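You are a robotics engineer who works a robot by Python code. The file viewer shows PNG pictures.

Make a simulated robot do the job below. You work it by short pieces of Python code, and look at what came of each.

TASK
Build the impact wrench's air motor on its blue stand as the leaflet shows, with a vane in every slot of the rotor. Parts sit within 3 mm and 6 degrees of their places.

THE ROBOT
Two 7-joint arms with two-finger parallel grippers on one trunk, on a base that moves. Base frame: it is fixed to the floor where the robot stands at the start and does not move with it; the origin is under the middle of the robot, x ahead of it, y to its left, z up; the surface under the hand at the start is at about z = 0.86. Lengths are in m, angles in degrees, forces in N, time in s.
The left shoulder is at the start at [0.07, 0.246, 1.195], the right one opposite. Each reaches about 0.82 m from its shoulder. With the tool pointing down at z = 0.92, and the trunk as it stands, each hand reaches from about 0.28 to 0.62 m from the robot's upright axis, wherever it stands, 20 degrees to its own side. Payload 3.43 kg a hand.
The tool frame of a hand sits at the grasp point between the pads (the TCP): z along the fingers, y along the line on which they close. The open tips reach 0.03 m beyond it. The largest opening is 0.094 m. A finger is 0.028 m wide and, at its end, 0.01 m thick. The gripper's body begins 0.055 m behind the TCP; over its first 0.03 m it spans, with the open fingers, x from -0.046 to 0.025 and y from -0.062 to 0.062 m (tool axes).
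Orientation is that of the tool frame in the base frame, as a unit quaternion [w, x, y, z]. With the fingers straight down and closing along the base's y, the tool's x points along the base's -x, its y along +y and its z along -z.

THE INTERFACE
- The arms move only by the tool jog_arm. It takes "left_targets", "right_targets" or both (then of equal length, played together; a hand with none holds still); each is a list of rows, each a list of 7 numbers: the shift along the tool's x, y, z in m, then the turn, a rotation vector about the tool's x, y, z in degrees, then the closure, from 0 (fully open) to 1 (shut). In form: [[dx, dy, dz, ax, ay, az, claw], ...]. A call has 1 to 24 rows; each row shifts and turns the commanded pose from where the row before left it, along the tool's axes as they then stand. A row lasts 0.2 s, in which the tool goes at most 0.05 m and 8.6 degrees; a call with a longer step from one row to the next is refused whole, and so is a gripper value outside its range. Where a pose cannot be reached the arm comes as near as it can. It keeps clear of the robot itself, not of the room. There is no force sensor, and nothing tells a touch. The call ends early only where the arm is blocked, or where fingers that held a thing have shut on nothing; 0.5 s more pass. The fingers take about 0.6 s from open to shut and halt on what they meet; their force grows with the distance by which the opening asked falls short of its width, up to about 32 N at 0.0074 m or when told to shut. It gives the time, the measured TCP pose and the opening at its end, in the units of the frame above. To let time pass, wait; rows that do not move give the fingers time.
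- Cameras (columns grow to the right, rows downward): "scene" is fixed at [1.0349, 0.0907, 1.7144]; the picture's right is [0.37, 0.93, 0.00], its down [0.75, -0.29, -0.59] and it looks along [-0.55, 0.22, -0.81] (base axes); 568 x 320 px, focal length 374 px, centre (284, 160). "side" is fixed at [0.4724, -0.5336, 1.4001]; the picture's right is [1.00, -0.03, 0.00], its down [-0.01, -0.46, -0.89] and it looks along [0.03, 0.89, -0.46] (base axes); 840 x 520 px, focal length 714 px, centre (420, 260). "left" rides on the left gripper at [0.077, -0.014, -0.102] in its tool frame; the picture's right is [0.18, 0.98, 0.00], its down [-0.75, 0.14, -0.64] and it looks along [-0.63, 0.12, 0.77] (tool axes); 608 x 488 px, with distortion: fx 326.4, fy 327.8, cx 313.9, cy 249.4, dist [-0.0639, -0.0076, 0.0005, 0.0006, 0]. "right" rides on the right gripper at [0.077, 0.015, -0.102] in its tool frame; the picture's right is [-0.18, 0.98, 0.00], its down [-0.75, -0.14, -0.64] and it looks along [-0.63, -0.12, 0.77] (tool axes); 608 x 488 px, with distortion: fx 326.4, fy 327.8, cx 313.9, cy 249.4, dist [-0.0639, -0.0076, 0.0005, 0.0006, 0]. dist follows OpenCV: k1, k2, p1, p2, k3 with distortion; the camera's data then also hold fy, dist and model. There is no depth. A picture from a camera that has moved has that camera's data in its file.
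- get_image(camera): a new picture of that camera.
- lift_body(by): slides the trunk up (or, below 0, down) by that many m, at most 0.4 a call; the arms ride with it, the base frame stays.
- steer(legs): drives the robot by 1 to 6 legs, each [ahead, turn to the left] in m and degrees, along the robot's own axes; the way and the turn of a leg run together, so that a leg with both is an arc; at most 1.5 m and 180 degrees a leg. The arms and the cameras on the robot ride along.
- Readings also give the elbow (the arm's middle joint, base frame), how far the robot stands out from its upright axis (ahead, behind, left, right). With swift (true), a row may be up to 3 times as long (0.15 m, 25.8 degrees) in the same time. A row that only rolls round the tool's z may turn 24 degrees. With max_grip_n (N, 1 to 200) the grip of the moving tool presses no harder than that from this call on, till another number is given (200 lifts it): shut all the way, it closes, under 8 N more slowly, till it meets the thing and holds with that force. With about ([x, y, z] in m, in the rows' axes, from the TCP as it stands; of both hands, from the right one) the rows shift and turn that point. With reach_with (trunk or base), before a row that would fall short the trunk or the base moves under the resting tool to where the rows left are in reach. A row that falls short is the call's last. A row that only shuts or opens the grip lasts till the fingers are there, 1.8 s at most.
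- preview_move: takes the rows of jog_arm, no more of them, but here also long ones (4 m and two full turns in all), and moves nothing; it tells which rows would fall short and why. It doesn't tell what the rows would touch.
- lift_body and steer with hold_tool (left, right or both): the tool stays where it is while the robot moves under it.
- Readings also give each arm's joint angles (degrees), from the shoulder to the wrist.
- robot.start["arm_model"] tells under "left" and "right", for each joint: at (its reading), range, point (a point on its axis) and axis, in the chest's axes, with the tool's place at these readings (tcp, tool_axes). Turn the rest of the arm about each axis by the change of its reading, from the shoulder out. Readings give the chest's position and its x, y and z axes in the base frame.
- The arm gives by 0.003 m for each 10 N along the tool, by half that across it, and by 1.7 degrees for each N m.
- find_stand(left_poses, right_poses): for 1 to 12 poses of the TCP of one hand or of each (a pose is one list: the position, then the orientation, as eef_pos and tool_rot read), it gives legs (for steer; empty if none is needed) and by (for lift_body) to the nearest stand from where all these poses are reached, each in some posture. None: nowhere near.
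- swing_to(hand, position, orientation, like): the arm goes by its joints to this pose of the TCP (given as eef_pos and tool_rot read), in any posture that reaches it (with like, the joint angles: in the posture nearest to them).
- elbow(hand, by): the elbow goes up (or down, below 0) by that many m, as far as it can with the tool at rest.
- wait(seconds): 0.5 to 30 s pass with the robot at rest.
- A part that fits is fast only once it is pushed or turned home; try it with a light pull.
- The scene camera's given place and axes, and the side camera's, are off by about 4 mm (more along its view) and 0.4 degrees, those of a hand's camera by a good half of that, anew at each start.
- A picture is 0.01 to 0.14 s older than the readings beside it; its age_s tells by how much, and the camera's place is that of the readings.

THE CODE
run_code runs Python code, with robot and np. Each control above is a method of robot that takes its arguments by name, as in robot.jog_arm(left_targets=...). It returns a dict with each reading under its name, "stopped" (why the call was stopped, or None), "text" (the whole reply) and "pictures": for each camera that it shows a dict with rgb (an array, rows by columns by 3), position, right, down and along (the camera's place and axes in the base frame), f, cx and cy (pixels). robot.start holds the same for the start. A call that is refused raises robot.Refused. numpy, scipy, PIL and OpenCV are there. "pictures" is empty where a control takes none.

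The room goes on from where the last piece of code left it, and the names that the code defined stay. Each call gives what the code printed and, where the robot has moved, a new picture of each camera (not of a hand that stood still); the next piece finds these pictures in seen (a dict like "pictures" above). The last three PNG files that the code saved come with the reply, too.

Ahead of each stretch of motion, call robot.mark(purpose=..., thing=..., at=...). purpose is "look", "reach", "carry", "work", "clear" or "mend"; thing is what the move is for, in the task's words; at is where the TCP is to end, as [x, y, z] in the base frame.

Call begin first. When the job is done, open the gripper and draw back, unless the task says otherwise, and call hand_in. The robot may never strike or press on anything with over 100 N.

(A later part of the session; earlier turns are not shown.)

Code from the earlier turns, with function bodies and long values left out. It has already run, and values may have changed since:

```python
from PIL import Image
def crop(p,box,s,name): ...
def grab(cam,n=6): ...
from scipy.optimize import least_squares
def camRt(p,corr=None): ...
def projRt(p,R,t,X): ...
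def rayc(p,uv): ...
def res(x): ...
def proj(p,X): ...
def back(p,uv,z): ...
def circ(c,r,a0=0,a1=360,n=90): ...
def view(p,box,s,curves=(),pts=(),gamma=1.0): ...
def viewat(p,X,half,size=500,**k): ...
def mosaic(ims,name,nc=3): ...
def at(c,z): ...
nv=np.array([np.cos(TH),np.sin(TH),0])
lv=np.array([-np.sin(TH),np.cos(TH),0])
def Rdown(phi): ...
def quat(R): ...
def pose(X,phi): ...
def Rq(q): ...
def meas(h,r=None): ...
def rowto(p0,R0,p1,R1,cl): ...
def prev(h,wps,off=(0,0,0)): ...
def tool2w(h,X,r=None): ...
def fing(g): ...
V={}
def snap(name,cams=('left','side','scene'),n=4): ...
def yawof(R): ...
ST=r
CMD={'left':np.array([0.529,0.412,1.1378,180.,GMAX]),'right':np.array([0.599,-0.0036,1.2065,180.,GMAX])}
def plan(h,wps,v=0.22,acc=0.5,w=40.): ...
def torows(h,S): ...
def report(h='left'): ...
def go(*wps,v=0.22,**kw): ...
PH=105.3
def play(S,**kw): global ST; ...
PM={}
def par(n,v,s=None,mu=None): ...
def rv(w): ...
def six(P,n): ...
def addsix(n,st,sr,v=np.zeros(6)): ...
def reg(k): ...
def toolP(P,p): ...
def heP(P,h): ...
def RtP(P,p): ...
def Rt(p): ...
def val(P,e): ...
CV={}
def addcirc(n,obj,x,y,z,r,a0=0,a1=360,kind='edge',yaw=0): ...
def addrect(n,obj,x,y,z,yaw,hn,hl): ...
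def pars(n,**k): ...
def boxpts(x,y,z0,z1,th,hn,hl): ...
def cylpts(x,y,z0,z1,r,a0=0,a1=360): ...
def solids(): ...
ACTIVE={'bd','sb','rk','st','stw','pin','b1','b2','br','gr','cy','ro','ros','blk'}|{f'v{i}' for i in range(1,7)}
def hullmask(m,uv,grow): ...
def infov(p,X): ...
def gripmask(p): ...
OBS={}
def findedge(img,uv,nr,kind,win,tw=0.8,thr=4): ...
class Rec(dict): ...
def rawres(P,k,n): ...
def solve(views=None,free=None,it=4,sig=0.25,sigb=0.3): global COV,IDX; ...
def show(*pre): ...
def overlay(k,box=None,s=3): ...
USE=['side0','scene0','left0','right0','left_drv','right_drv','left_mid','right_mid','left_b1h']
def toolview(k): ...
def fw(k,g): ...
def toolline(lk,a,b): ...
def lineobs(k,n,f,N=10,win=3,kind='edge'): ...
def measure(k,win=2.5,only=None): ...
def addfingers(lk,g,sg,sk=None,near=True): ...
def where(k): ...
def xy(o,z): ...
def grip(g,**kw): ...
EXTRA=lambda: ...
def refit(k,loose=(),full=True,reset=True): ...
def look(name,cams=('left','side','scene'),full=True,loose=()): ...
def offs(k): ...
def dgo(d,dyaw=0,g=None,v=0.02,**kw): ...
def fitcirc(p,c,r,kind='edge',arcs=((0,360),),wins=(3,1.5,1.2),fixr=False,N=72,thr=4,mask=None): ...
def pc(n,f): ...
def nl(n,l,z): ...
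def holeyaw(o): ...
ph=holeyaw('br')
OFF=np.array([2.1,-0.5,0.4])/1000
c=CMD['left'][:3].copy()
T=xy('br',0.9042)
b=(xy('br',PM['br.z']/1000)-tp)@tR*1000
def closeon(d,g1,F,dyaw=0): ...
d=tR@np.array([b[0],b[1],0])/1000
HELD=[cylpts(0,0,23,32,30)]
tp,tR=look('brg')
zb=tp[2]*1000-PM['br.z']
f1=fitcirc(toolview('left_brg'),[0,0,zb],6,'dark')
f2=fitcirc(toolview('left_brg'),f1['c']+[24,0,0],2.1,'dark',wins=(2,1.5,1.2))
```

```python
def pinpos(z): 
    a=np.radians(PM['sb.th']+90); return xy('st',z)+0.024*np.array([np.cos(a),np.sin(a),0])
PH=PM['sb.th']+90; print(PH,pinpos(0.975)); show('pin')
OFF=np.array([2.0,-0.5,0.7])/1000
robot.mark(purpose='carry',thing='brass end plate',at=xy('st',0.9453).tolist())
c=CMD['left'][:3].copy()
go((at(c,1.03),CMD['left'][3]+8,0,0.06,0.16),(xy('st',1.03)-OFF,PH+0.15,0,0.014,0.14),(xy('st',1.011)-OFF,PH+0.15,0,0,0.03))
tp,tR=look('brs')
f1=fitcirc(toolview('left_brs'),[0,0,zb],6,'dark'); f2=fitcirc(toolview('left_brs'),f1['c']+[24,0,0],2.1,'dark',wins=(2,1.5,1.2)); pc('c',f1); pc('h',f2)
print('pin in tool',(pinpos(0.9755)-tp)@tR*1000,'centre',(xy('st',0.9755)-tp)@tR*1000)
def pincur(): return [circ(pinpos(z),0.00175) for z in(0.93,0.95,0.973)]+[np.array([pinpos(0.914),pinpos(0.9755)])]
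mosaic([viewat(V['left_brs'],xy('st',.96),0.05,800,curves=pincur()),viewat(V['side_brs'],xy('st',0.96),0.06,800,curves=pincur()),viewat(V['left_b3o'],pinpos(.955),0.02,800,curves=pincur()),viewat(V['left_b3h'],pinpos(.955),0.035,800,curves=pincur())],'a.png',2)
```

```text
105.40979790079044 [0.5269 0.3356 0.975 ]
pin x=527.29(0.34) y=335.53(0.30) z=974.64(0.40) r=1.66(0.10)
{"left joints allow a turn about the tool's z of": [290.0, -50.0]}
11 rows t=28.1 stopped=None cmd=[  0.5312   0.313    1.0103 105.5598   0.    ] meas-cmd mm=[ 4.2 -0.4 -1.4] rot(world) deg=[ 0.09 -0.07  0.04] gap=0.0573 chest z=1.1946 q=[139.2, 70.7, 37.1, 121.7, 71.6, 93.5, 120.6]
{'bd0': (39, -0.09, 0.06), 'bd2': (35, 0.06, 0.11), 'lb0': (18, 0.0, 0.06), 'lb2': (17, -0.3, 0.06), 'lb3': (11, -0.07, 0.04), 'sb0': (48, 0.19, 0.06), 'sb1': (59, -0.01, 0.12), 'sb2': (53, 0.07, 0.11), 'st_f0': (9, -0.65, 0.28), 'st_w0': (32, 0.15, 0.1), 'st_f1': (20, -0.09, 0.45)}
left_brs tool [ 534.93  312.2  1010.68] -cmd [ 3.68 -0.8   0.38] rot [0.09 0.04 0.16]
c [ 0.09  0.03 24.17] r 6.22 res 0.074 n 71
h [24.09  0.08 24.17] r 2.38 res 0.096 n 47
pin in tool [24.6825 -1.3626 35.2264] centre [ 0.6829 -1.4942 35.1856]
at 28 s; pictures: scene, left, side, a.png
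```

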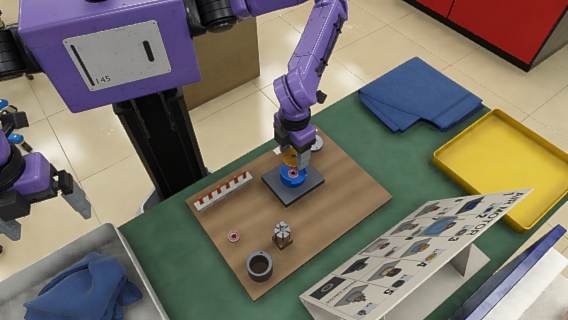

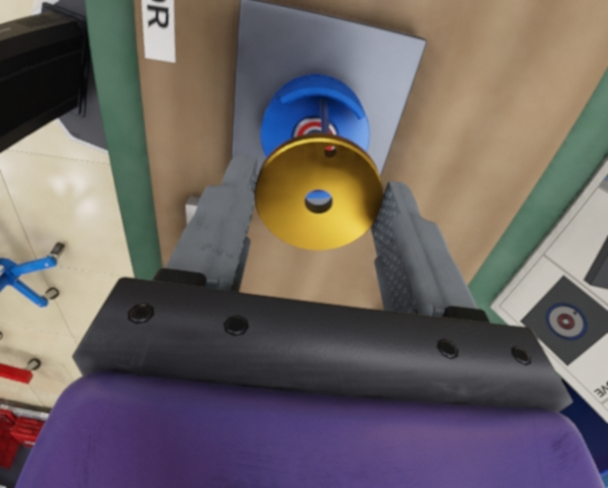

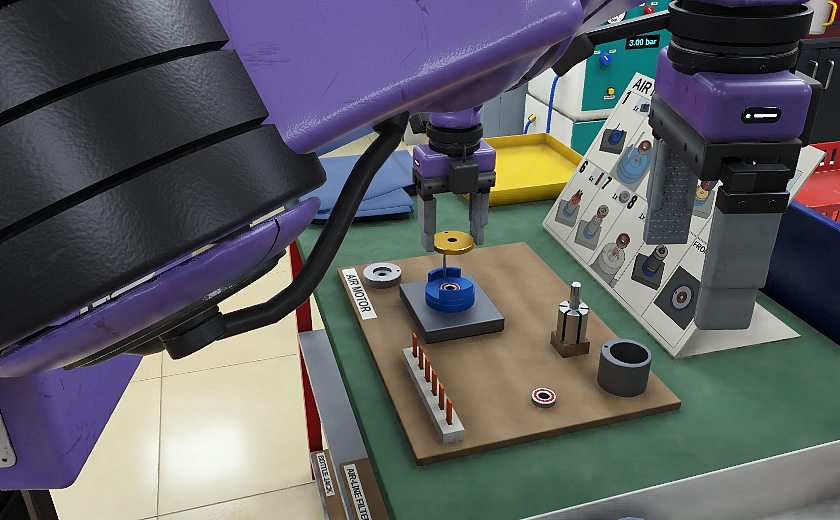

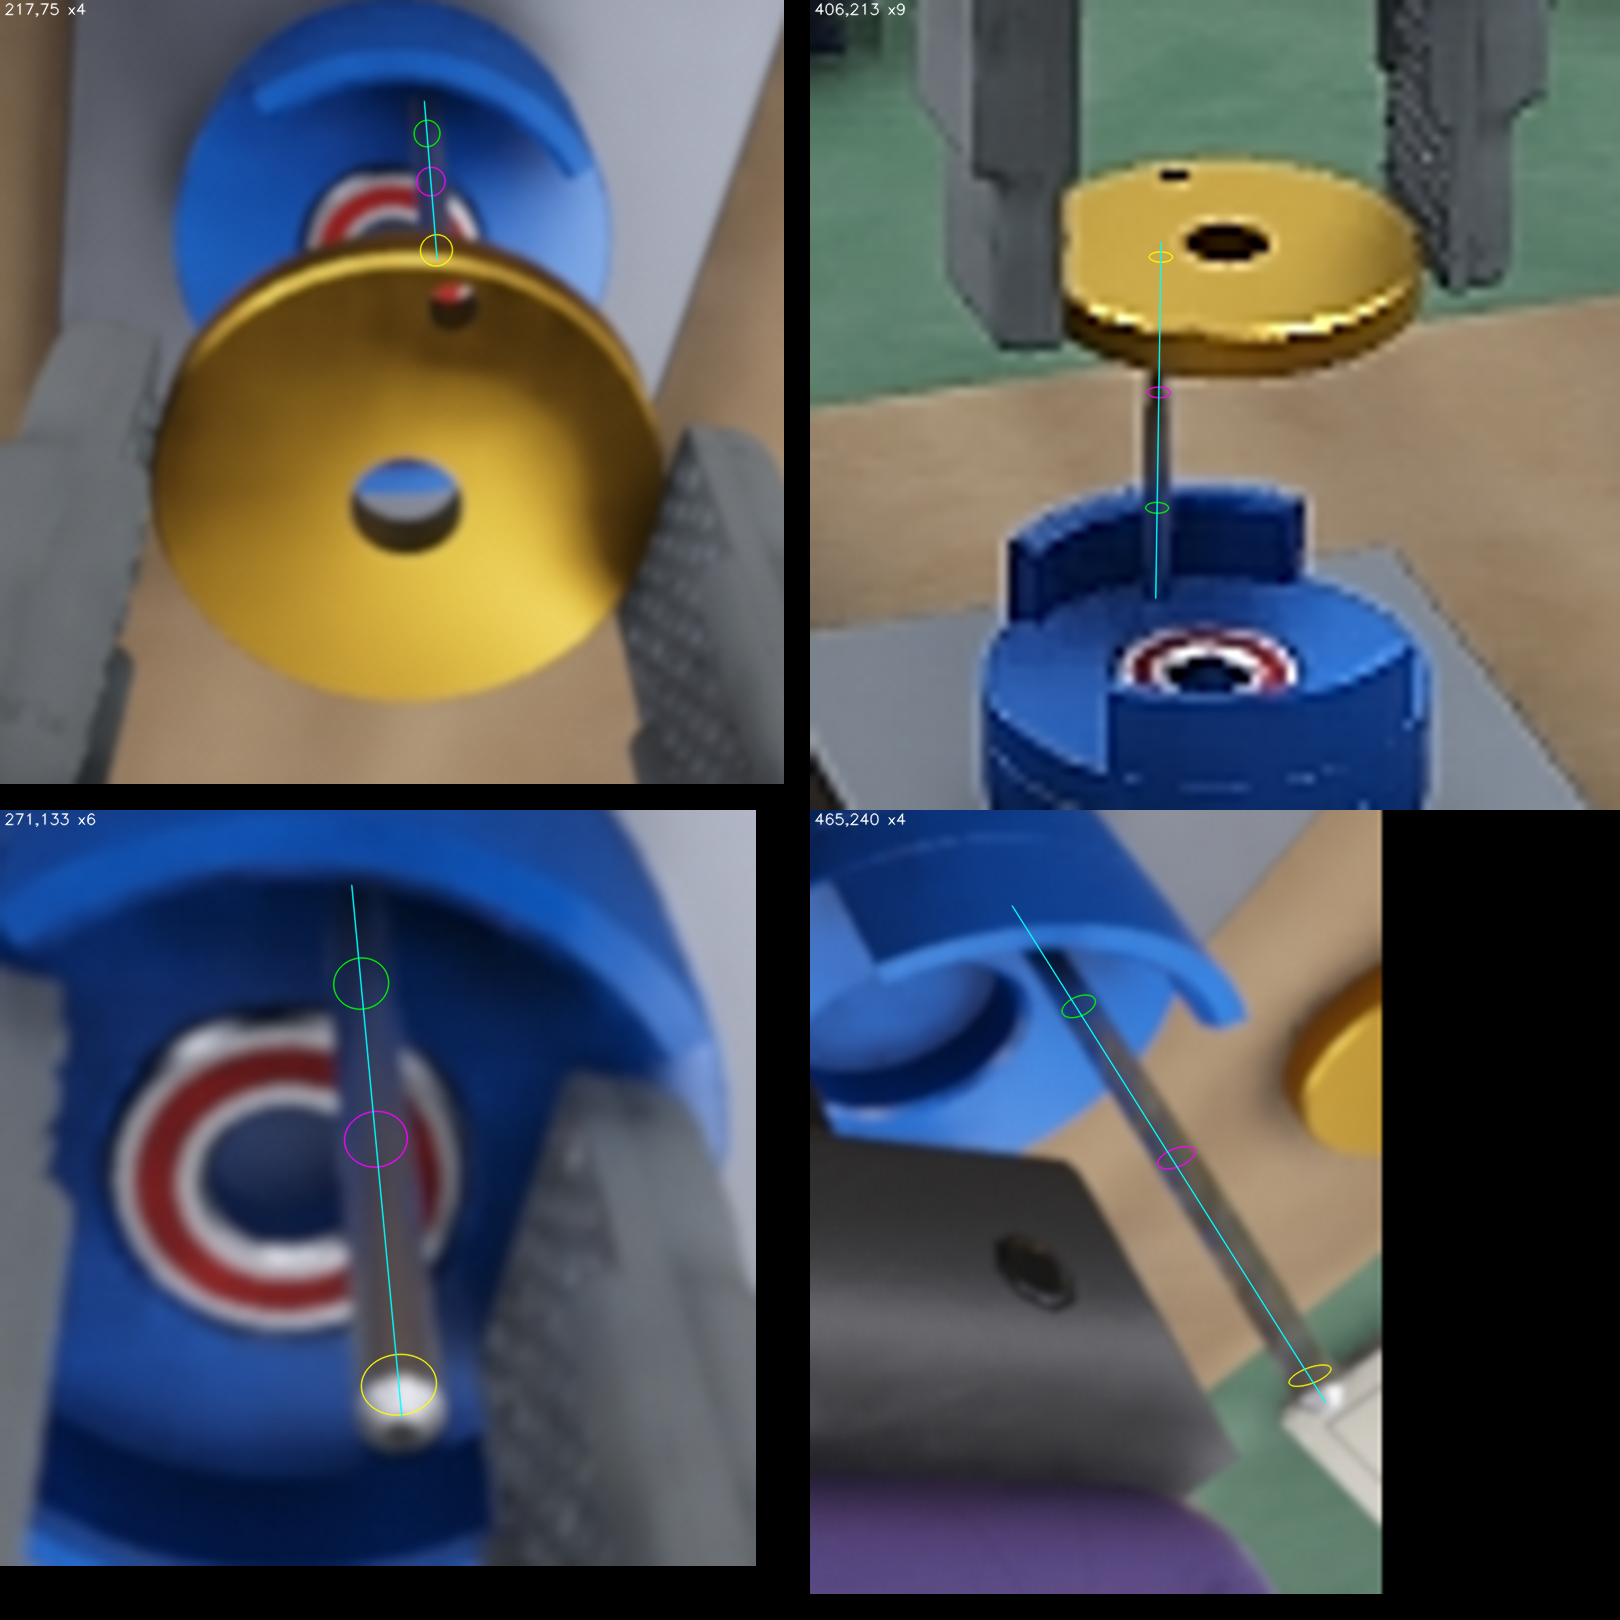

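```python
def pause(s=0.5):
    global ST
    ST=robot.wait(seconds=s); report()
tp,tR=look('brs1',('left',),full=False)
pause(0.5)
tp,tR=look('brs2',('left',),full=False)
USE.remove('left_brs1')
for key in [q for q in OBS if q[0]=='left_brs1']: OBS.pop(key)
```

```text
{'bd0': (39, -0.11, 0.05), 'bd2': (35, 0.06, 0.11), 'lb0': (18, 0.0, 0.06), 'lb2': (17, -0.3, 0.06), 'lb3': (11, -0.15, 0.04), 'sb0': (48, 0.17, 0.06), 'sb1': (59, 0.06, 0.12), 'sb2': (52, 0.07, 0.1), 'st_f0': (9, -0.63, 0.1), 'st_w0': (33, 0.23, 0.35), 'st_f1': (20, -0.08, 0.43)}
left_brs1 tool [ 534.96  312.16 1010.71] -cmd [ 3.71 -0.83  0.41] rot [0.09 0.04 0.16]
t=28.6 stopped=None cmd=[  0.5312   0.313    1.0103 105.5598   0.    ] meas-cmd mm=[ 4.3 -0.3 -1.6] rot(world) deg=[ 0.09 -0.07  0.04] gap=0.0573 chest z=1.1946 q=[139.2, 70.7, 37.1, 121.7, 71.6, 93.5, 120.6]
{'bd0': (39, -0.06, 0.04), 'bd2': (35, 0.03, 0.09), 'lb0': (18, 0.02, 0.07), 'lb2': (17, -0.31, 0.06), 'lb3': (11, -0.12, 0.04), 'sb0': (48, 0.21, 0.06), 'sb1': (60, 0.05, 0.11), 'sb2': (52, 0.06, 0.11), 'st_f0': (9, -0.56, 0.07), 'st_w0': (33, 0.17, 0.09), 'st_f1': (21, -0.12, 0.43)}
left_brs2 tool [ 534.95  312.28 1010.56] -cmd [ 3.7  -0.71  0.26] rot [0.09 0.04 0.16]
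at 29 s; pictures: scene, side
```

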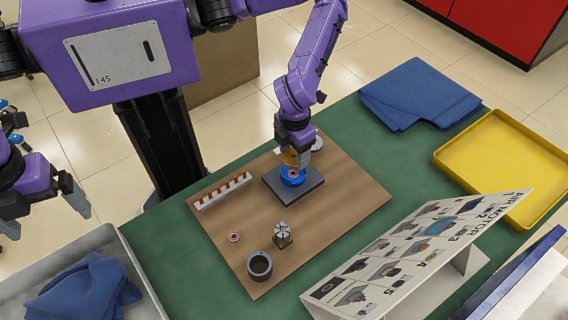

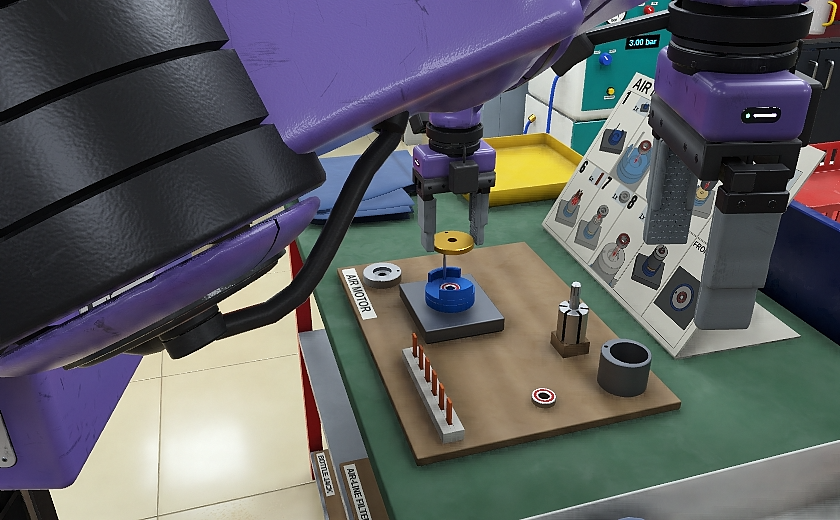

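```python
def look(name,cams=('left','side','scene'),full=False,loose=(),quiet=True):
    import io,contextlib
    snap(name,cams)
    for c in cams: reg(c+'_'+name); V[c+'_'+name]['act']=set(ACTIVE); V[c+'_'+name]['held']=list(HELD)
    USE.append('left_'+name); V['left_'+name]['q']=ST['left_joint angles']
    with contextlib.redirect_stdout(io.StringIO()) as o: r=refit('left_'+name,loose,full)
    print(o.getvalue().splitlines()[-1] if quiet else o.getvalue(), sum(1 for q in OBS if q[0]=='left_'+name),'curves')
    return r
robot.start["left joints allow a turn about the tool's z of"]=None
def plate_err(tp,tR,c,h,z):
    ec=xy('st',0)-(tp+tR@np.array([c[0],c[1],z])/1000); eh=pinpos(0)-(tp+tR@np.array([h[0],h[1],z])/1000)
    ec[2]=eh[2]=0; dy=np.degrees(-((eh-ec)@nv)/0.024)
    print('to go: centre',np.round(ec[:2]*1000,2),'hole',np.round(eh[:2]*1000,2),'yaw',round(dy,2),'bottom z',round(tp[2]*1000-z,2)); return ec,eh,dy
HC,HH=(0.05,0.04),(24.0,0.08)
ec,eh,dy=plate_err(tp,tR,HC,HH,31.2)
dgo((ec+eh)/2+[0,0,-0.001],dy*0.7)
tp,tR=look('brs3',('left',))
ec,eh,dy=plate_err(tp,tR,HC,HH,31.2)
```

```text
to go: centre [-1.67  0.11] hole [-1.6   0.18] yaw -0.22 bottom z 979.36
1 rows t=29.1 stopped=None cmd=[  0.5296   0.3131   1.0093 105.4062   0.    ] meas-cmd mm=[ 3.7 -0.7 -1.4] rot(world) deg=[ 0.09 -0.07  0.19] gap=0.0573 chest z=1.1946 q=[139.3, 71.1, 36.9, 122.1, 71.2, 93.5, 120.8]
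left_brs3 tool [ 533.17  311.75 1008.86] -cmd [ 3.56 -1.38 -0.44] rot [0.09 0.06 0.29] 11 curves
to go: centre [0.11 0.64] hole [0.18 0.71] yaw -0.19 bottom z 977.66
at 29 s; pictures: scene, side
```

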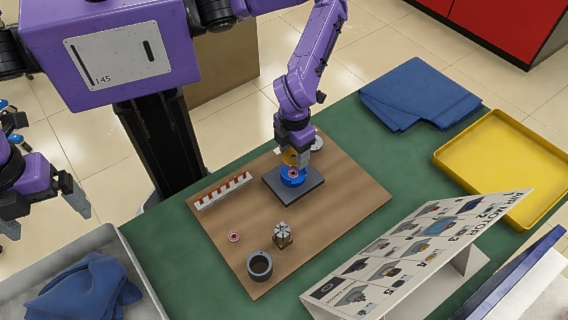

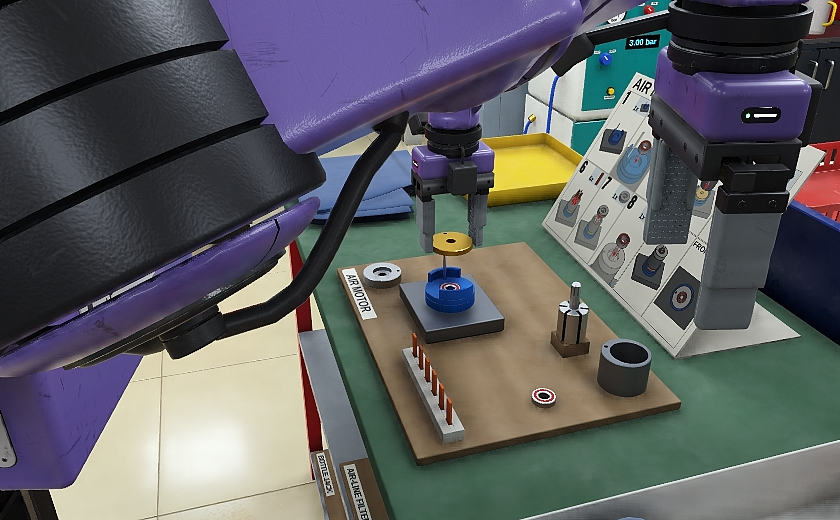

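```python
c=CMD['left'][:3].copy(); e=(ec+eh)/2*0.8
go((c+e+[0,0,-0.001],None,None),(c+e+[0,0,-0.011],None,None),v=0.008)
tp,tR=look('brs4',('left','side'))
ec,eh,dy=plate_err(tp,tR,HC,HH,31.2)
f1=fitcirc(toolview('left_brs4'),[0,0,zb],6,'dark'); pc('c',f1)
mosaic([viewat(toolview('left_brs4'),[0,0,.025],0.04,800),viewat(V['side_brs4'],xy('st',0.96),0.06,800)],'a.png',2)
```

```text
8 rows t=30.9 stopped=None cmd=[  0.5297   0.3137   0.9983 105.4062   0.    ] meas-cmd mm=[ 3.8 -0.1  0.9] rot(world) deg=[0.   0.   0.19] gap=0.0573 chest z=1.1941 q=[138.1, 71.4, 36.6, 122.0, 70.9, 91.9, 121.3]
left_brs4 tool [533.34 312.61 999.93] -cmd [ 3.61 -1.08  1.63] rot [-0.04 -0.05  0.25] 11 curves
to go: centre [-0.11 -0.14] hole [-0.06 -0.07] yaw -0.15 bottom z 968.73
c [-0.07  0.07 24.17] r 6.12 res 0.077 n 72
at 31 s; pictures: scene, left, side, a.png
```

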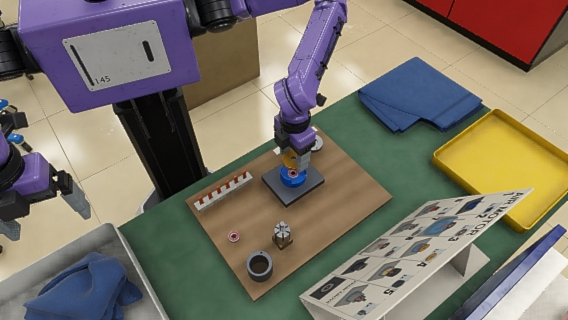

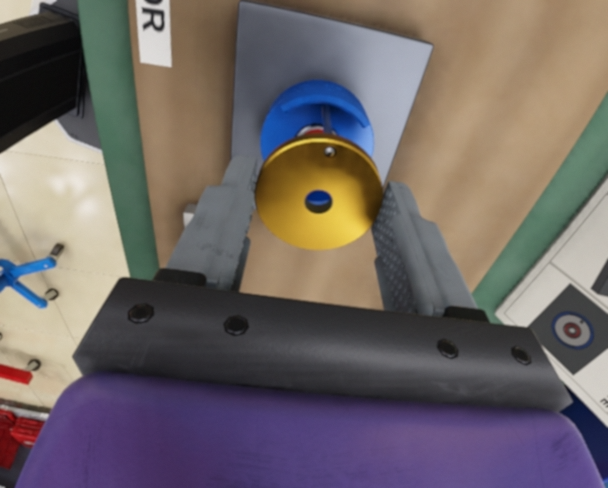

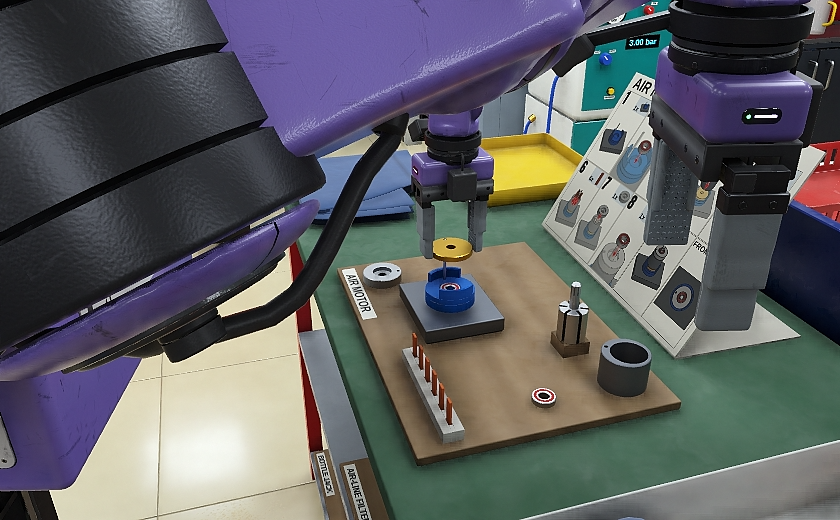

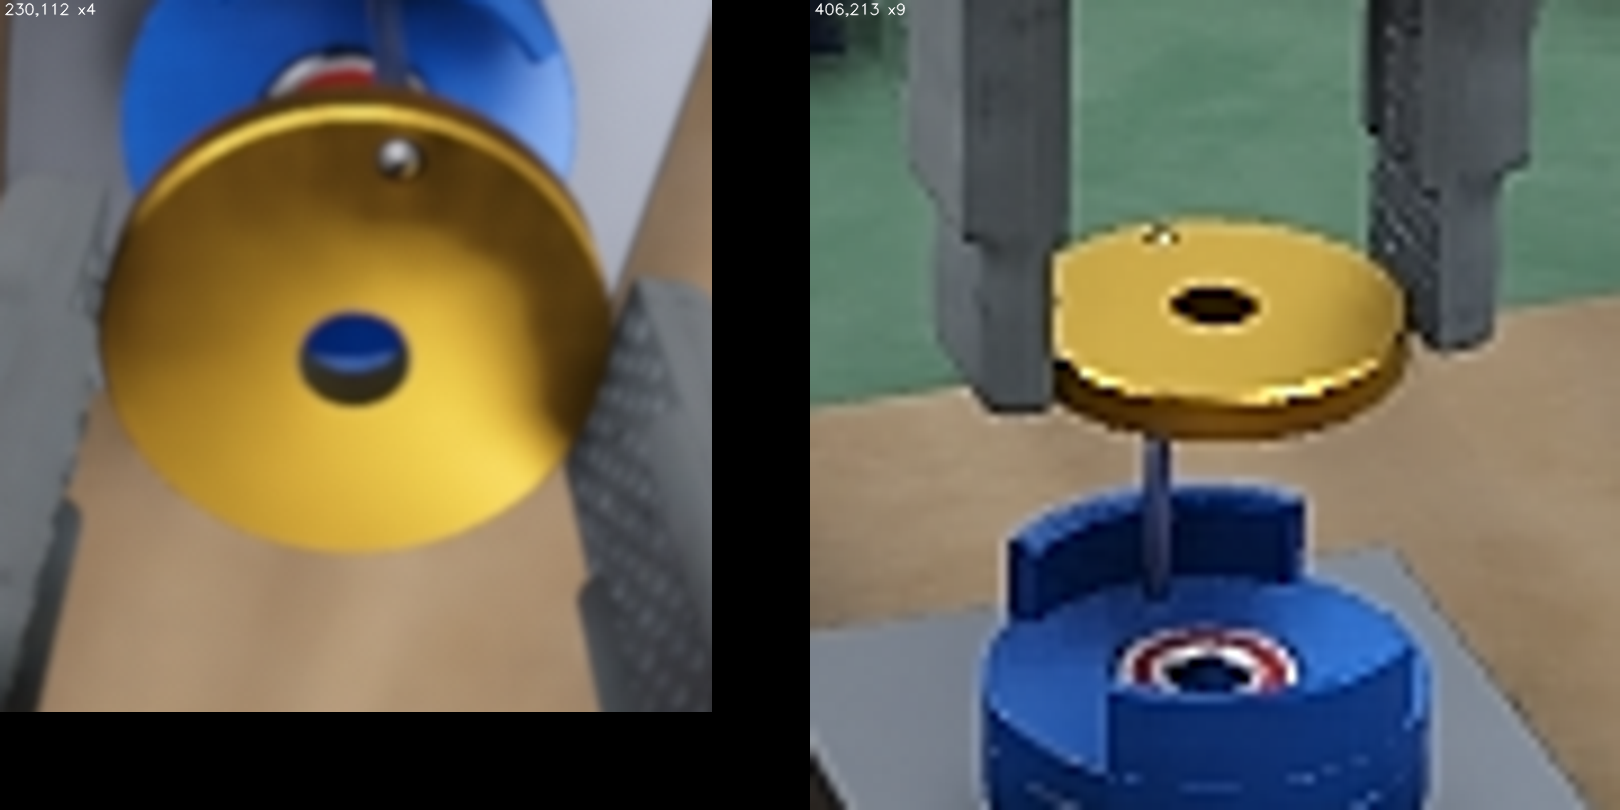

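```python
dgo([-0.0002,0,-0.0365],dy*0.7,v=0.016)
tp,tR=look('brs5',('left','side'))
ec,eh,dy=plate_err(tp,tR,HC,HH,31.2)
f1=fitcirc(toolview('left_brs5'),[0,0,zb],6,'dark'); pc('c',f1)
mosaic([viewat(toolview('left_brs5'),[0,0,.025],0.04,700),viewat(V['side_brs5'],xy('st',0.94),0.06,700)],'a.png',2)
```

```text
12 rows t=33.8 stopped=None cmd=[  0.5295   0.3137   0.9618 105.3      0.    ] meas-cmd mm=[ 2.  -1.3  2.6] rot(world) deg=[ 0.02 -0.16 -0.19] gap=0.0573 chest z=1.1941 q=[132.9, 70.6, 35.7, 121.8, 69.6, 85.6, 124.4]
left_brs5 tool [532.83 312.64 963.57] -cmd [ 3.29 -1.05  1.77] rot [-0.1  -0.   -0.14] 11 curves
to go: centre [ 0.43 -0.14] hole [ 0.28 -0.13] yaw 0.34 bottom z 932.37
c [-0.07  0.03 24.17] r 6.1 res 0.079 n 66
at 34 s; pictures: scene, left, side, a.png
```

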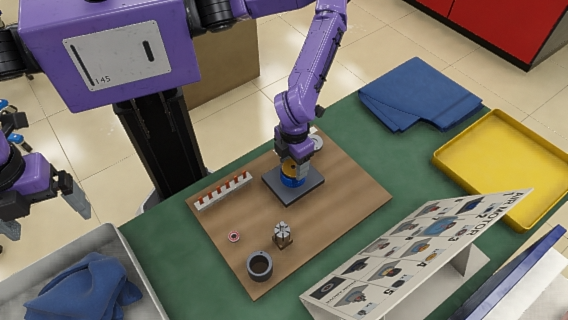

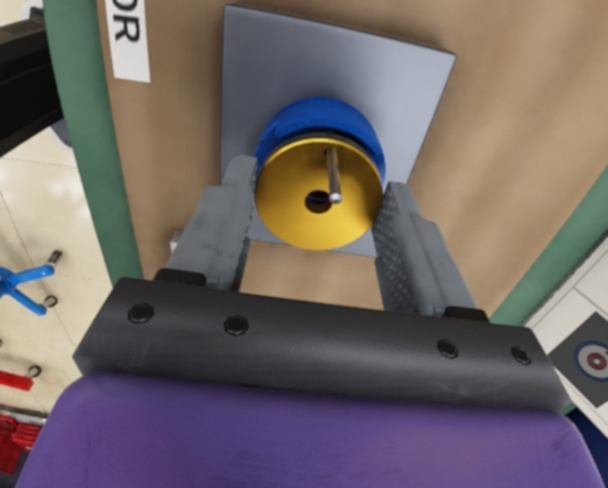

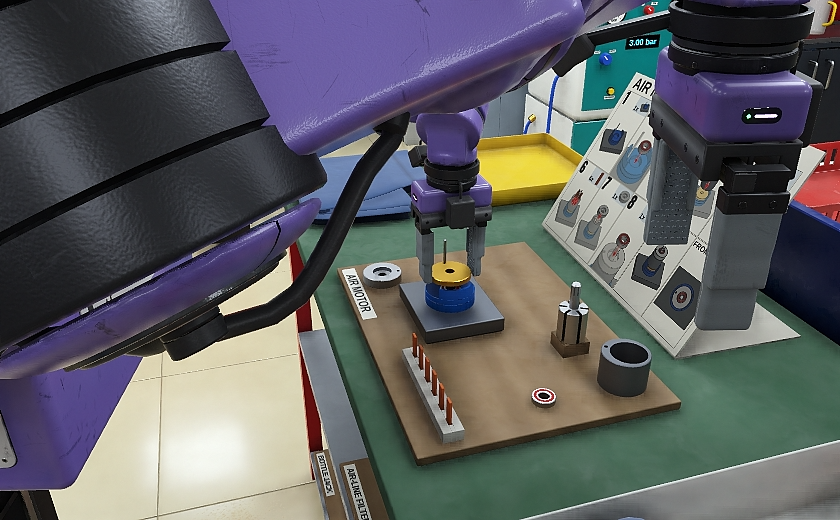

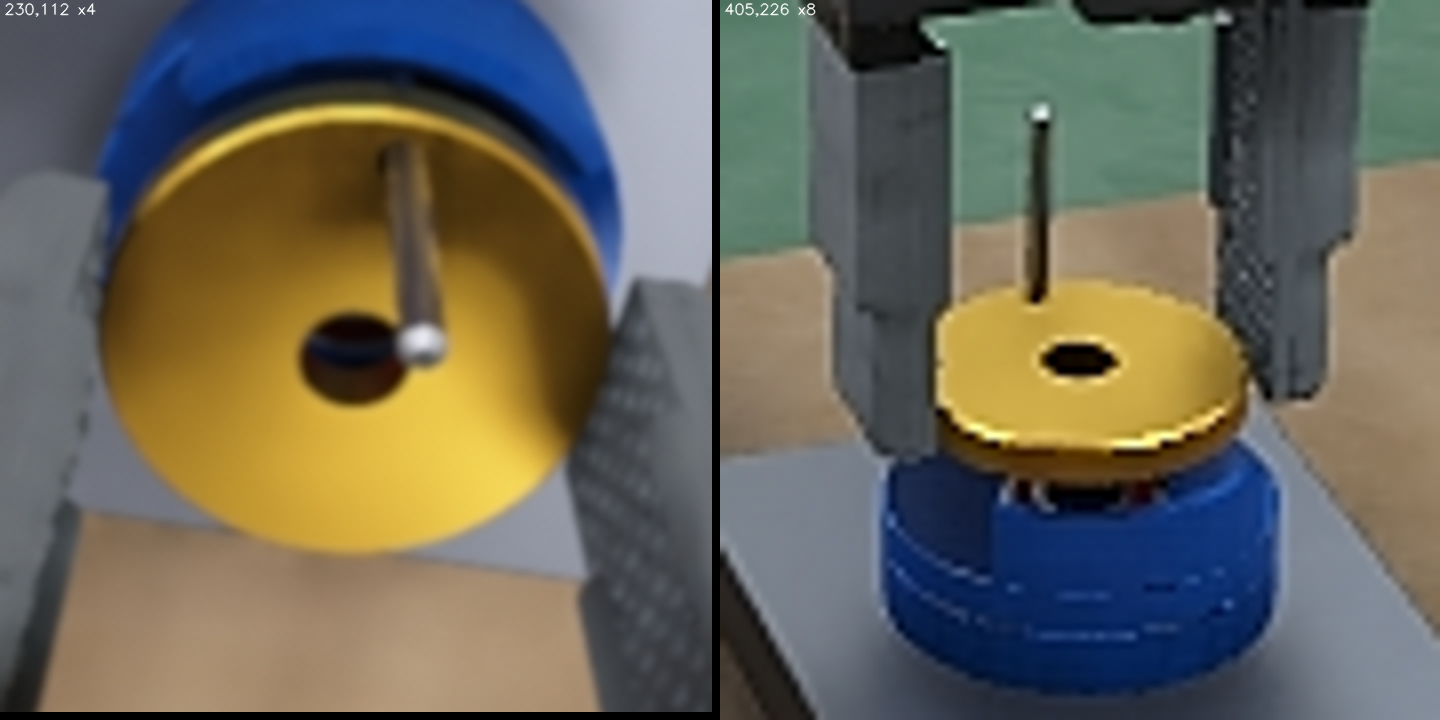

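```python
c=CMD['left'][:3].copy(); e=(ec+eh)/2
go((c+e+[0,0,-0.002],CMD['left'][3]+0.2,None),(c+e+[0,0,-0.0205],None,None),v=0.013)
tp,tR=look('brs6',('left','side'))
ec,eh,dy=plate_err(tp,tR,HC,HH,31.2)
f1=fitcirc(toolview('left_brs6'),[0,0,zb],6,'dark',arcs=((150,390),)); pc('c',f1)
mosaic([viewat(toolview('left_brs6'),[0,0,.025],0.04,700),viewat(V['side_brs6'],xy('st',0.93),0.05,700)],'a.png',2)
```

```text
9 rows t=35.9 stopped=None cmd=[  0.5299   0.3135   0.9413 105.5      0.    ] meas-cmd mm=[ 2.2 -0.9  7.6] rot(world) deg=[ 0.11 -0.23  0.35] gap=0.0579 chest z=1.1959 q=[130.2, 69.5, 35.7, 120.9, 69.5, 82.7, 126.5]
left_brs6 tool [532.98 312.12 949.54] -cmd [ 3.1  -1.43  8.24] rot [ 0.02 -0.23  0.29] 10 curves
to go: centre [0.15 0.32] hole [0.25 0.4 ] yaw -0.29 bottom z 918.34
c [-2.13  5.68 24.17] r 10.96 res 0.55 n 9
at 36 s; pictures: scene, left, side, a.png
```

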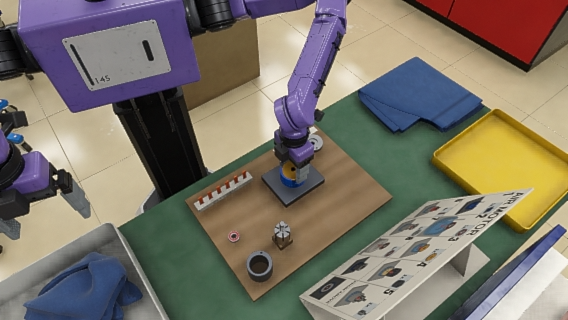

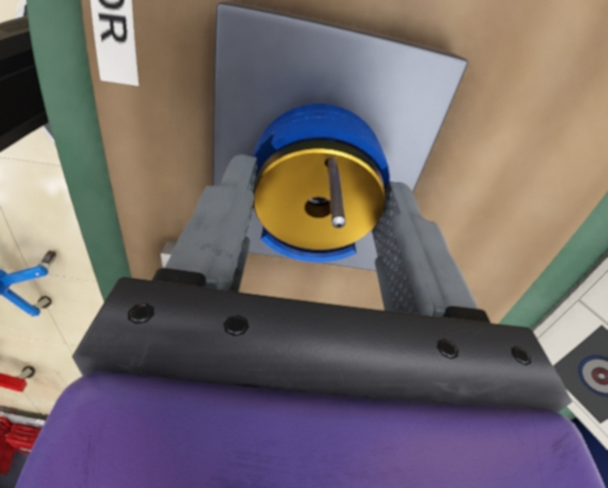

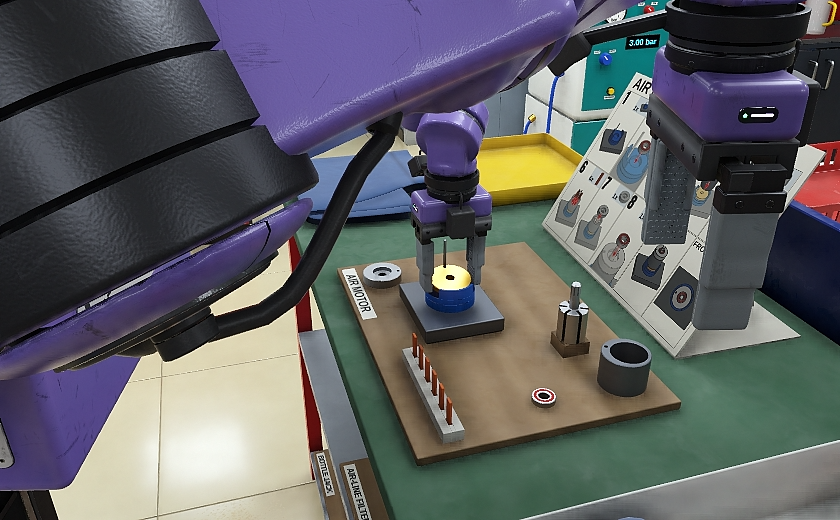

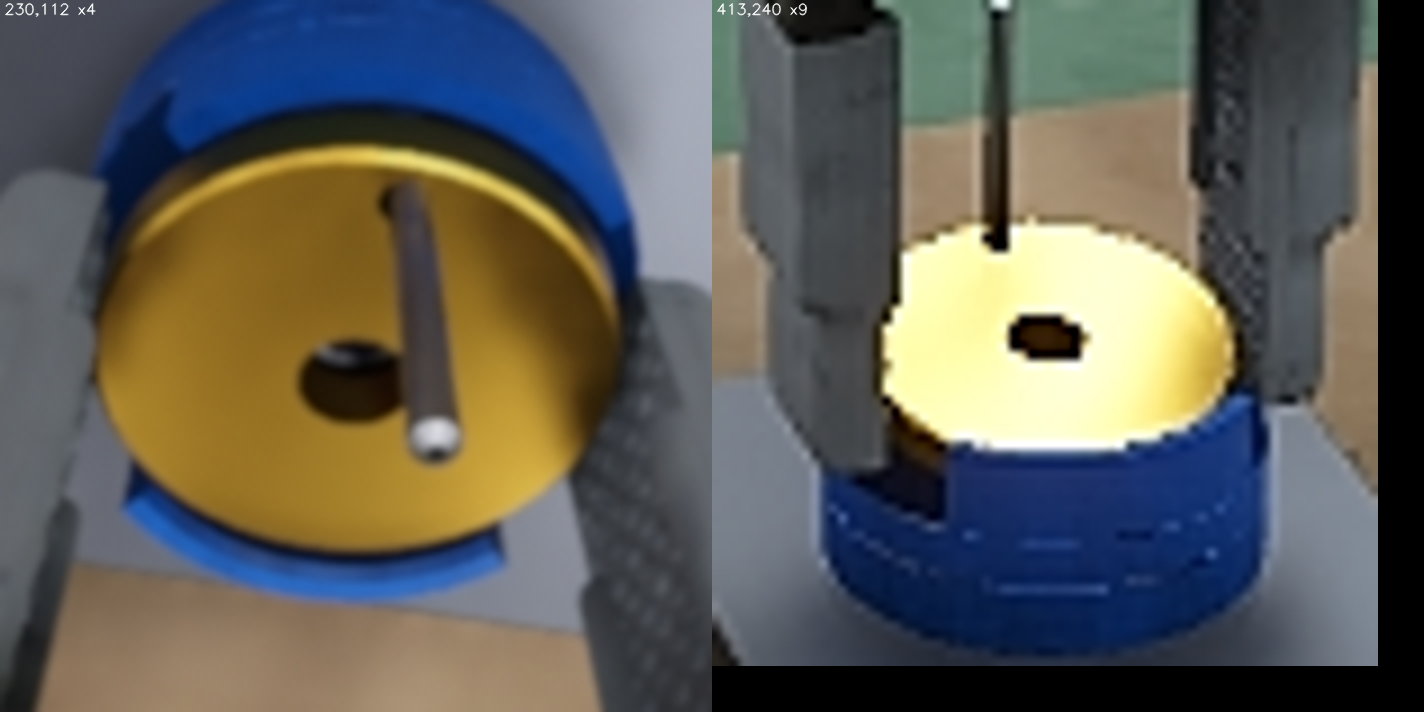

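```python
def fitpose(views,x0,circles,wins=(4,3,2,1.5,1.2),free=(0,1,2,3,4)):
    """x=(cx,cy,cz mm, tilt about n, tilt about l, yaw); circles: per view list of (centre local,r,kind,arcs)"""
    x=np.array(x0,float); free=list(free)
    def W(x,L):
        R=rv(x[3]*nv+x[4]*lv)@rv([0,0,x[5]]); return (x[:3]+L@R.T)/1000
    for win in wins:
        ob=[]
        for p,cs in zip(views,circles):
            for c,r,kind,arcs in cs:
                a=np.concatenate([np.radians(np.arange(a0,a1,5 if r>5 else 20)) for a0,a1 in arcs]); e=np.stack([np.cos(a),np.sin(a),0*a],-1); t3=np.stack([-np.sin(a),np.cos(a),0*a],-1); L=np.array(c)+r*e
                uv=proj(p,W(x,L)); tg=proj(p,W(x,L+.01*t3))-uv; tg/=np.linalg.norm(tg,axis=1)[:,None]; nr=np.stack([-tg[:,1],tg[:,0]],-1)
                d,g=findedge(p['f32'],uv,nr,kind,win if 'dist' in p else min(win,2)); ob.append((p,Rt(p),L[g],(uv+nr*d[:,None])[g],nr[g]))
        def f(y):
            z=x.copy(); z[free]=y; return np.concatenate([((projRt(p,*rt,W(z,L))-m)*nr).sum(1) for p,rt,L,m,nr in ob])
        s=least_squares(f,x[free],loss='cauchy',f_scale=0.3); x[free]=s.x
    return x,(lambda L:W(x,np.asarray(L))),float(np.median(np.abs(s.fun)))
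def platepose(k,z0,t0,show_=True):
    cs=[[((0,0,0),6.15,'dark',((-20,250),)),((0,0,-0.3),28.6,'edge',((115,245),)),((0,0,-0.3),28.5,'bright',((-60,60),))],[((0,0,0),6.0,'dark',((0,360),)),((0,0,-0.2),28.4,'bright',((-70,30),))]]
    x,Wf,r=fitpose([V['left_'+k],V['side_'+k]],[*xy('st',0)[:2]*1000,z0,t0,0,PH],cs)
    d=x[:3]-xy('st',0)*1000; print(k,'n,l off',round(d@nv,2),round(d@lv,2),'top z',round(x[2],2),'tilt',x[3:5],'res',round(r,2))
    return x,Wf
platepose('brs5',939.4,0)
x,Wf=platepose('brs6',928.5,12)
for L in([29,0,-7],[-29,0,-7],[24,0,0],[24,0,-7]):
    d=(Wf(L)-xy('st',0))*1000; print(L,round(d@lv,2),round(d[2],2))
for k in('left_b3o','left_brs2','left_mid','left_drv'):
    pc(k+' wall in',fitcirc(V[k],at(xy('st',0)*1000,928.3),30,'edge',arcs=((PH-35,PH+35),(PH+145,PH+215)),N=144,mask=gripmask(V[k])))
cur=[Wf(circ([0,0,0],28.6)),Wf(circ([0,0,0],6.15)),Wf(circ([0,0,-7],29,-80,80)),circ(xy('st',.9283),.030,60,150)]
mosaic([viewat(V['left_brs6'],xy('st',.928),0.04,800,curves=cur,gamma=.6),viewat(V['side_brs6'],xy('st',0.93),0.05,800,curves=cur),viewat(V['left_brh'],xy('st',.92),0.045,800,gamma=.8),viewat(V['left_mid'],xy('st',.92),0.045,800)],'a.png',2)
```

```text
brs5 n,l off -0.41 0.38 top z 939.75 tilt [ 0.9826 -0.1064] res 0.07
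brs6 n,l off -0.27 -0.33 top z 930.12 tilt [9.7365 0.3963] res 0.14
[29, 0, -7] 29.44 928.13
[-29, 0, -7] -27.73 918.32
[24, 0, 0] 23.33 934.18
[24, 0, -7] 24.51 927.28
left_b3o wall in [533.39 312.38 928.3 ] r 30.73 res 0.11 n 49
left_brs2 wall in [534.51 310.39 928.3 ] r 32.46 res 0.155 n 28
left_mid wall in [532.88 313.74 928.3 ] r 29.74 res 0.161 n 55
left_drv wall in [532.64 313.3  928.3 ] r 30.09 res 0.191 n 55
at 36 s; pictures: a.png
```

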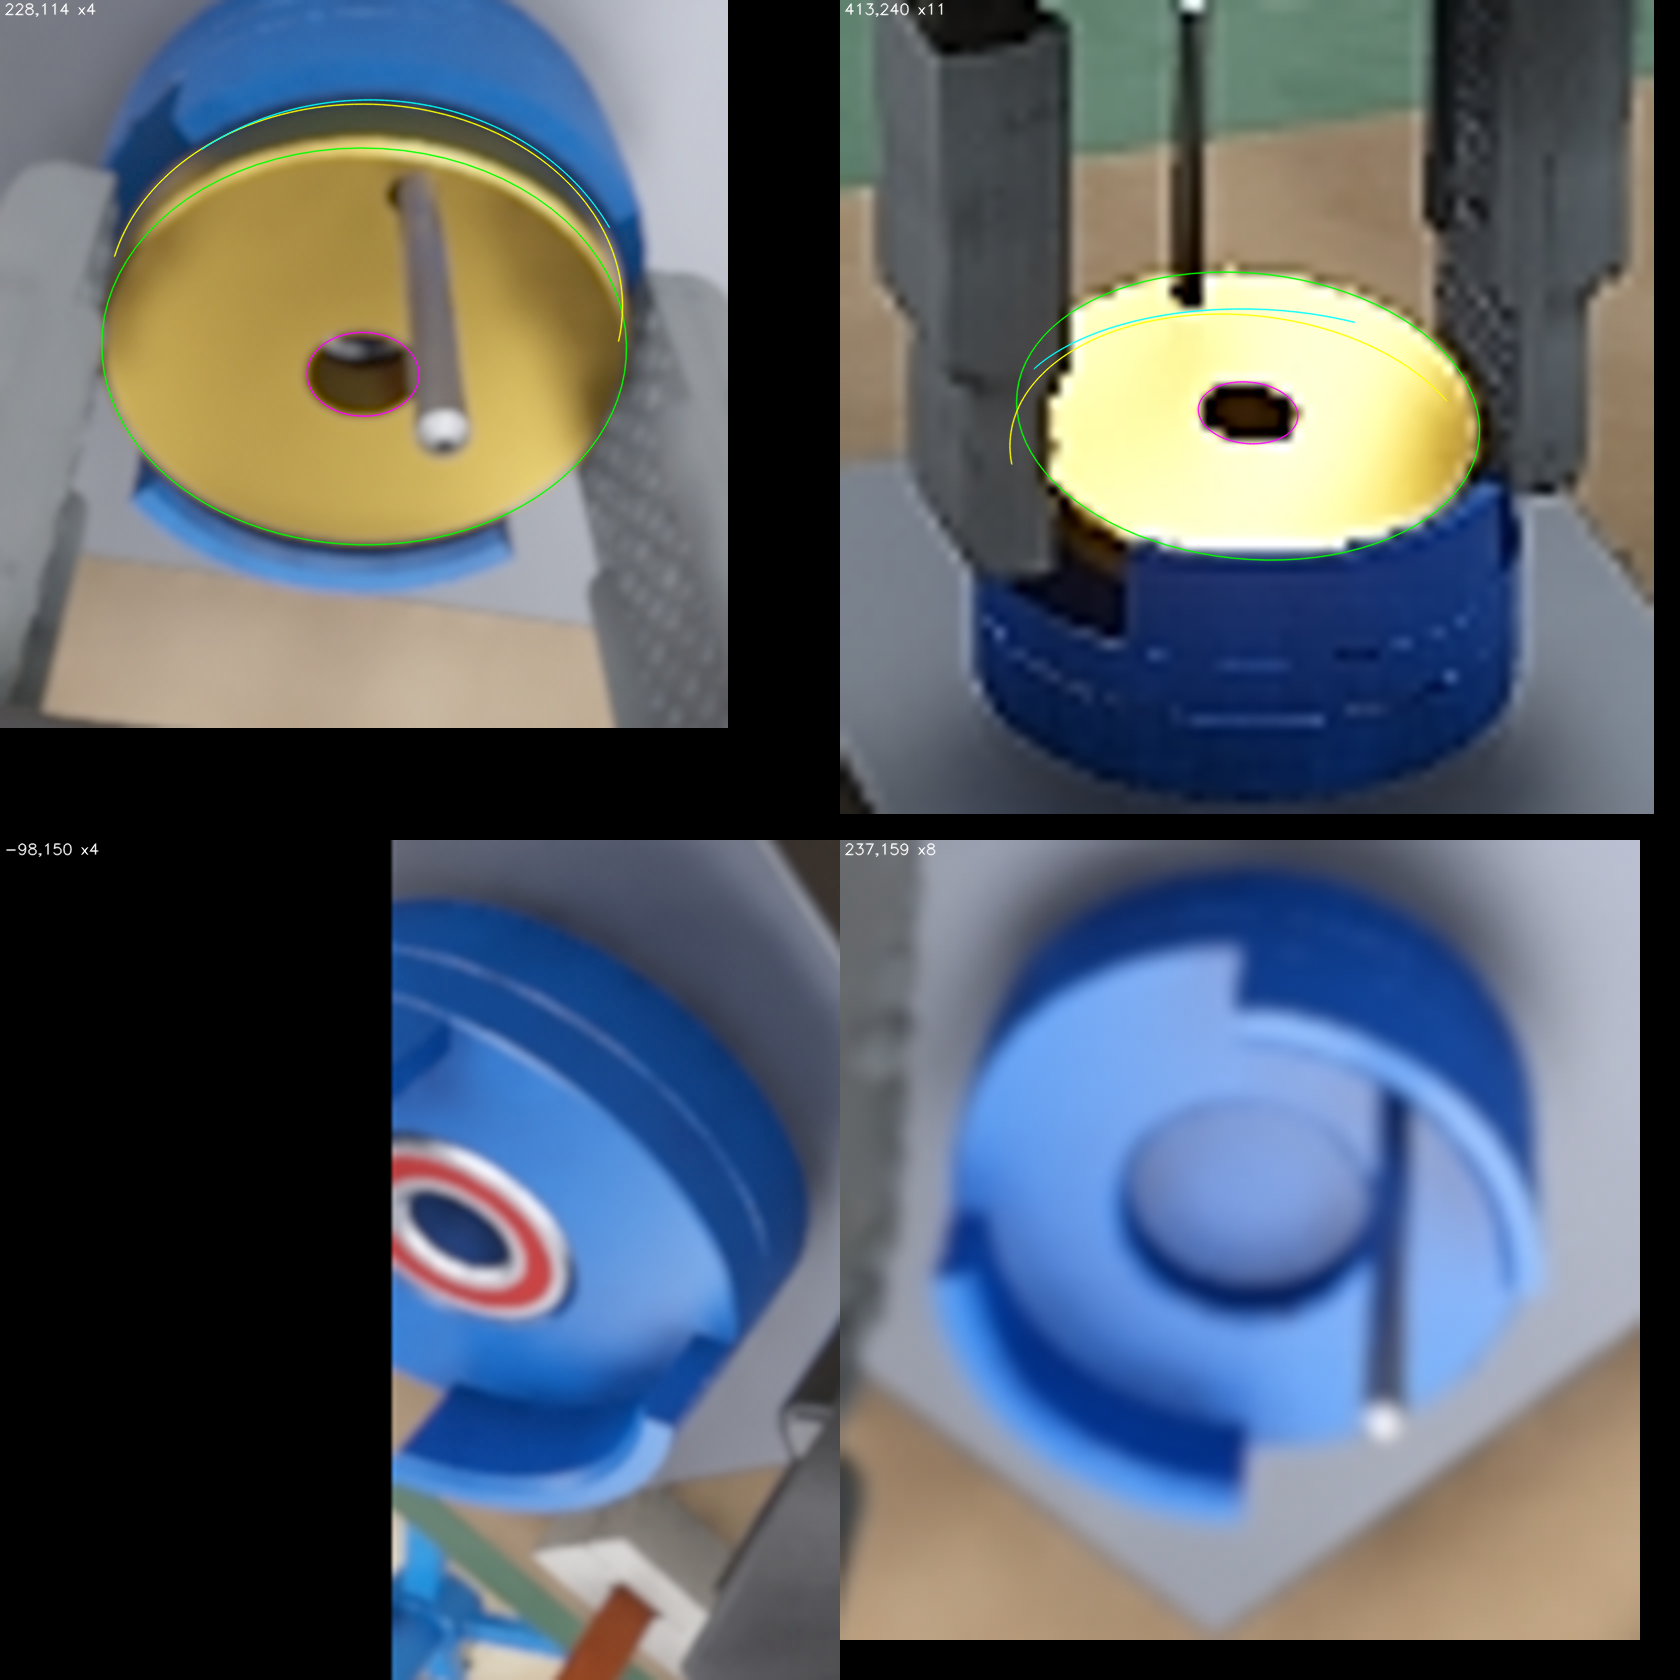

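```python
for k in('left_b3o','left_mid'):
    f=fitcirc(V[k],at(xy('st',0)*1000,914.1),29.5,'bright',arcs=((PH+150,PH+210),),N=144,fixr=True,wins=(2,)); X=back(V[k],f['m'],0.9141); print(k,'wall foot r',np.median(np.linalg.norm(X-xy('st',.9141),axis=1))*1000)
robot.mark(purpose='mend',thing='brass end plate',at=xy('st',0.956).tolist())
dgo([0,0,0.0125],v=0.015)
tp,tR=look('brs7',('left','side'))
x,Wf=platepose('brs7',936,7)
def plateshow(k,x,Wf):
    for L in([29,0,-7],[-29,0,-7],[24,0,0],[24,0,-7]):
        d=(Wf(L)-xy('st',0))*1000; print(L,'l',round(d@lv,2),'z',round(d[2],2),end='; ')
    cur=[Wf(circ([0,0,0],28.6)),Wf(circ([0,0,0],6.15)),Wf(circ([0,0,-7],29,-80,80)),Wf(circ([24,0,0],2.25))]
    mosaic([viewat(V['left_'+k],Wf([0,0,0]),0.04,800,curves=cur,gamma=.7),viewat(V['side_'+k],Wf([0,0,0]),0.05,800,curves=cur)],'a.png',2)
plateshow('brs7',x,Wf)
```

```text
left_b3o wall foot r 29.582340593872452
left_mid wall foot r 29.747766212811804
5 rows t=37.4 stopped=None cmd=[  0.5299   0.3135   0.9538 105.5      0.    ] meas-cmd mm=[ 3.6 -1.8  0.6] rot(world) deg=[0.   0.   0.03] gap=0.0574 chest z=1.1939 q=[131.3, 69.9, 35.8, 121.2, 69.7, 83.9, 125.7]
left_brs7 tool [533.86 312.3  955.38] -cmd [ 3.97 -1.25  1.58] rot [-0.16 -0.03  0.14] 9 curves
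brs7 n,l off 0.57 -0.38 top z 936.08 tilt [7.1619 0.8102] res 0.06
[29, 0, -7] l 29.26 z 932.75; [-29, 0, -7] l -28.29 z 925.52; [24, 0, 0] l 23.43 z 939.07; [24, 0, -7] l 24.3 z 932.13;
at 37 s; pictures: scene, left, side, a.png
```

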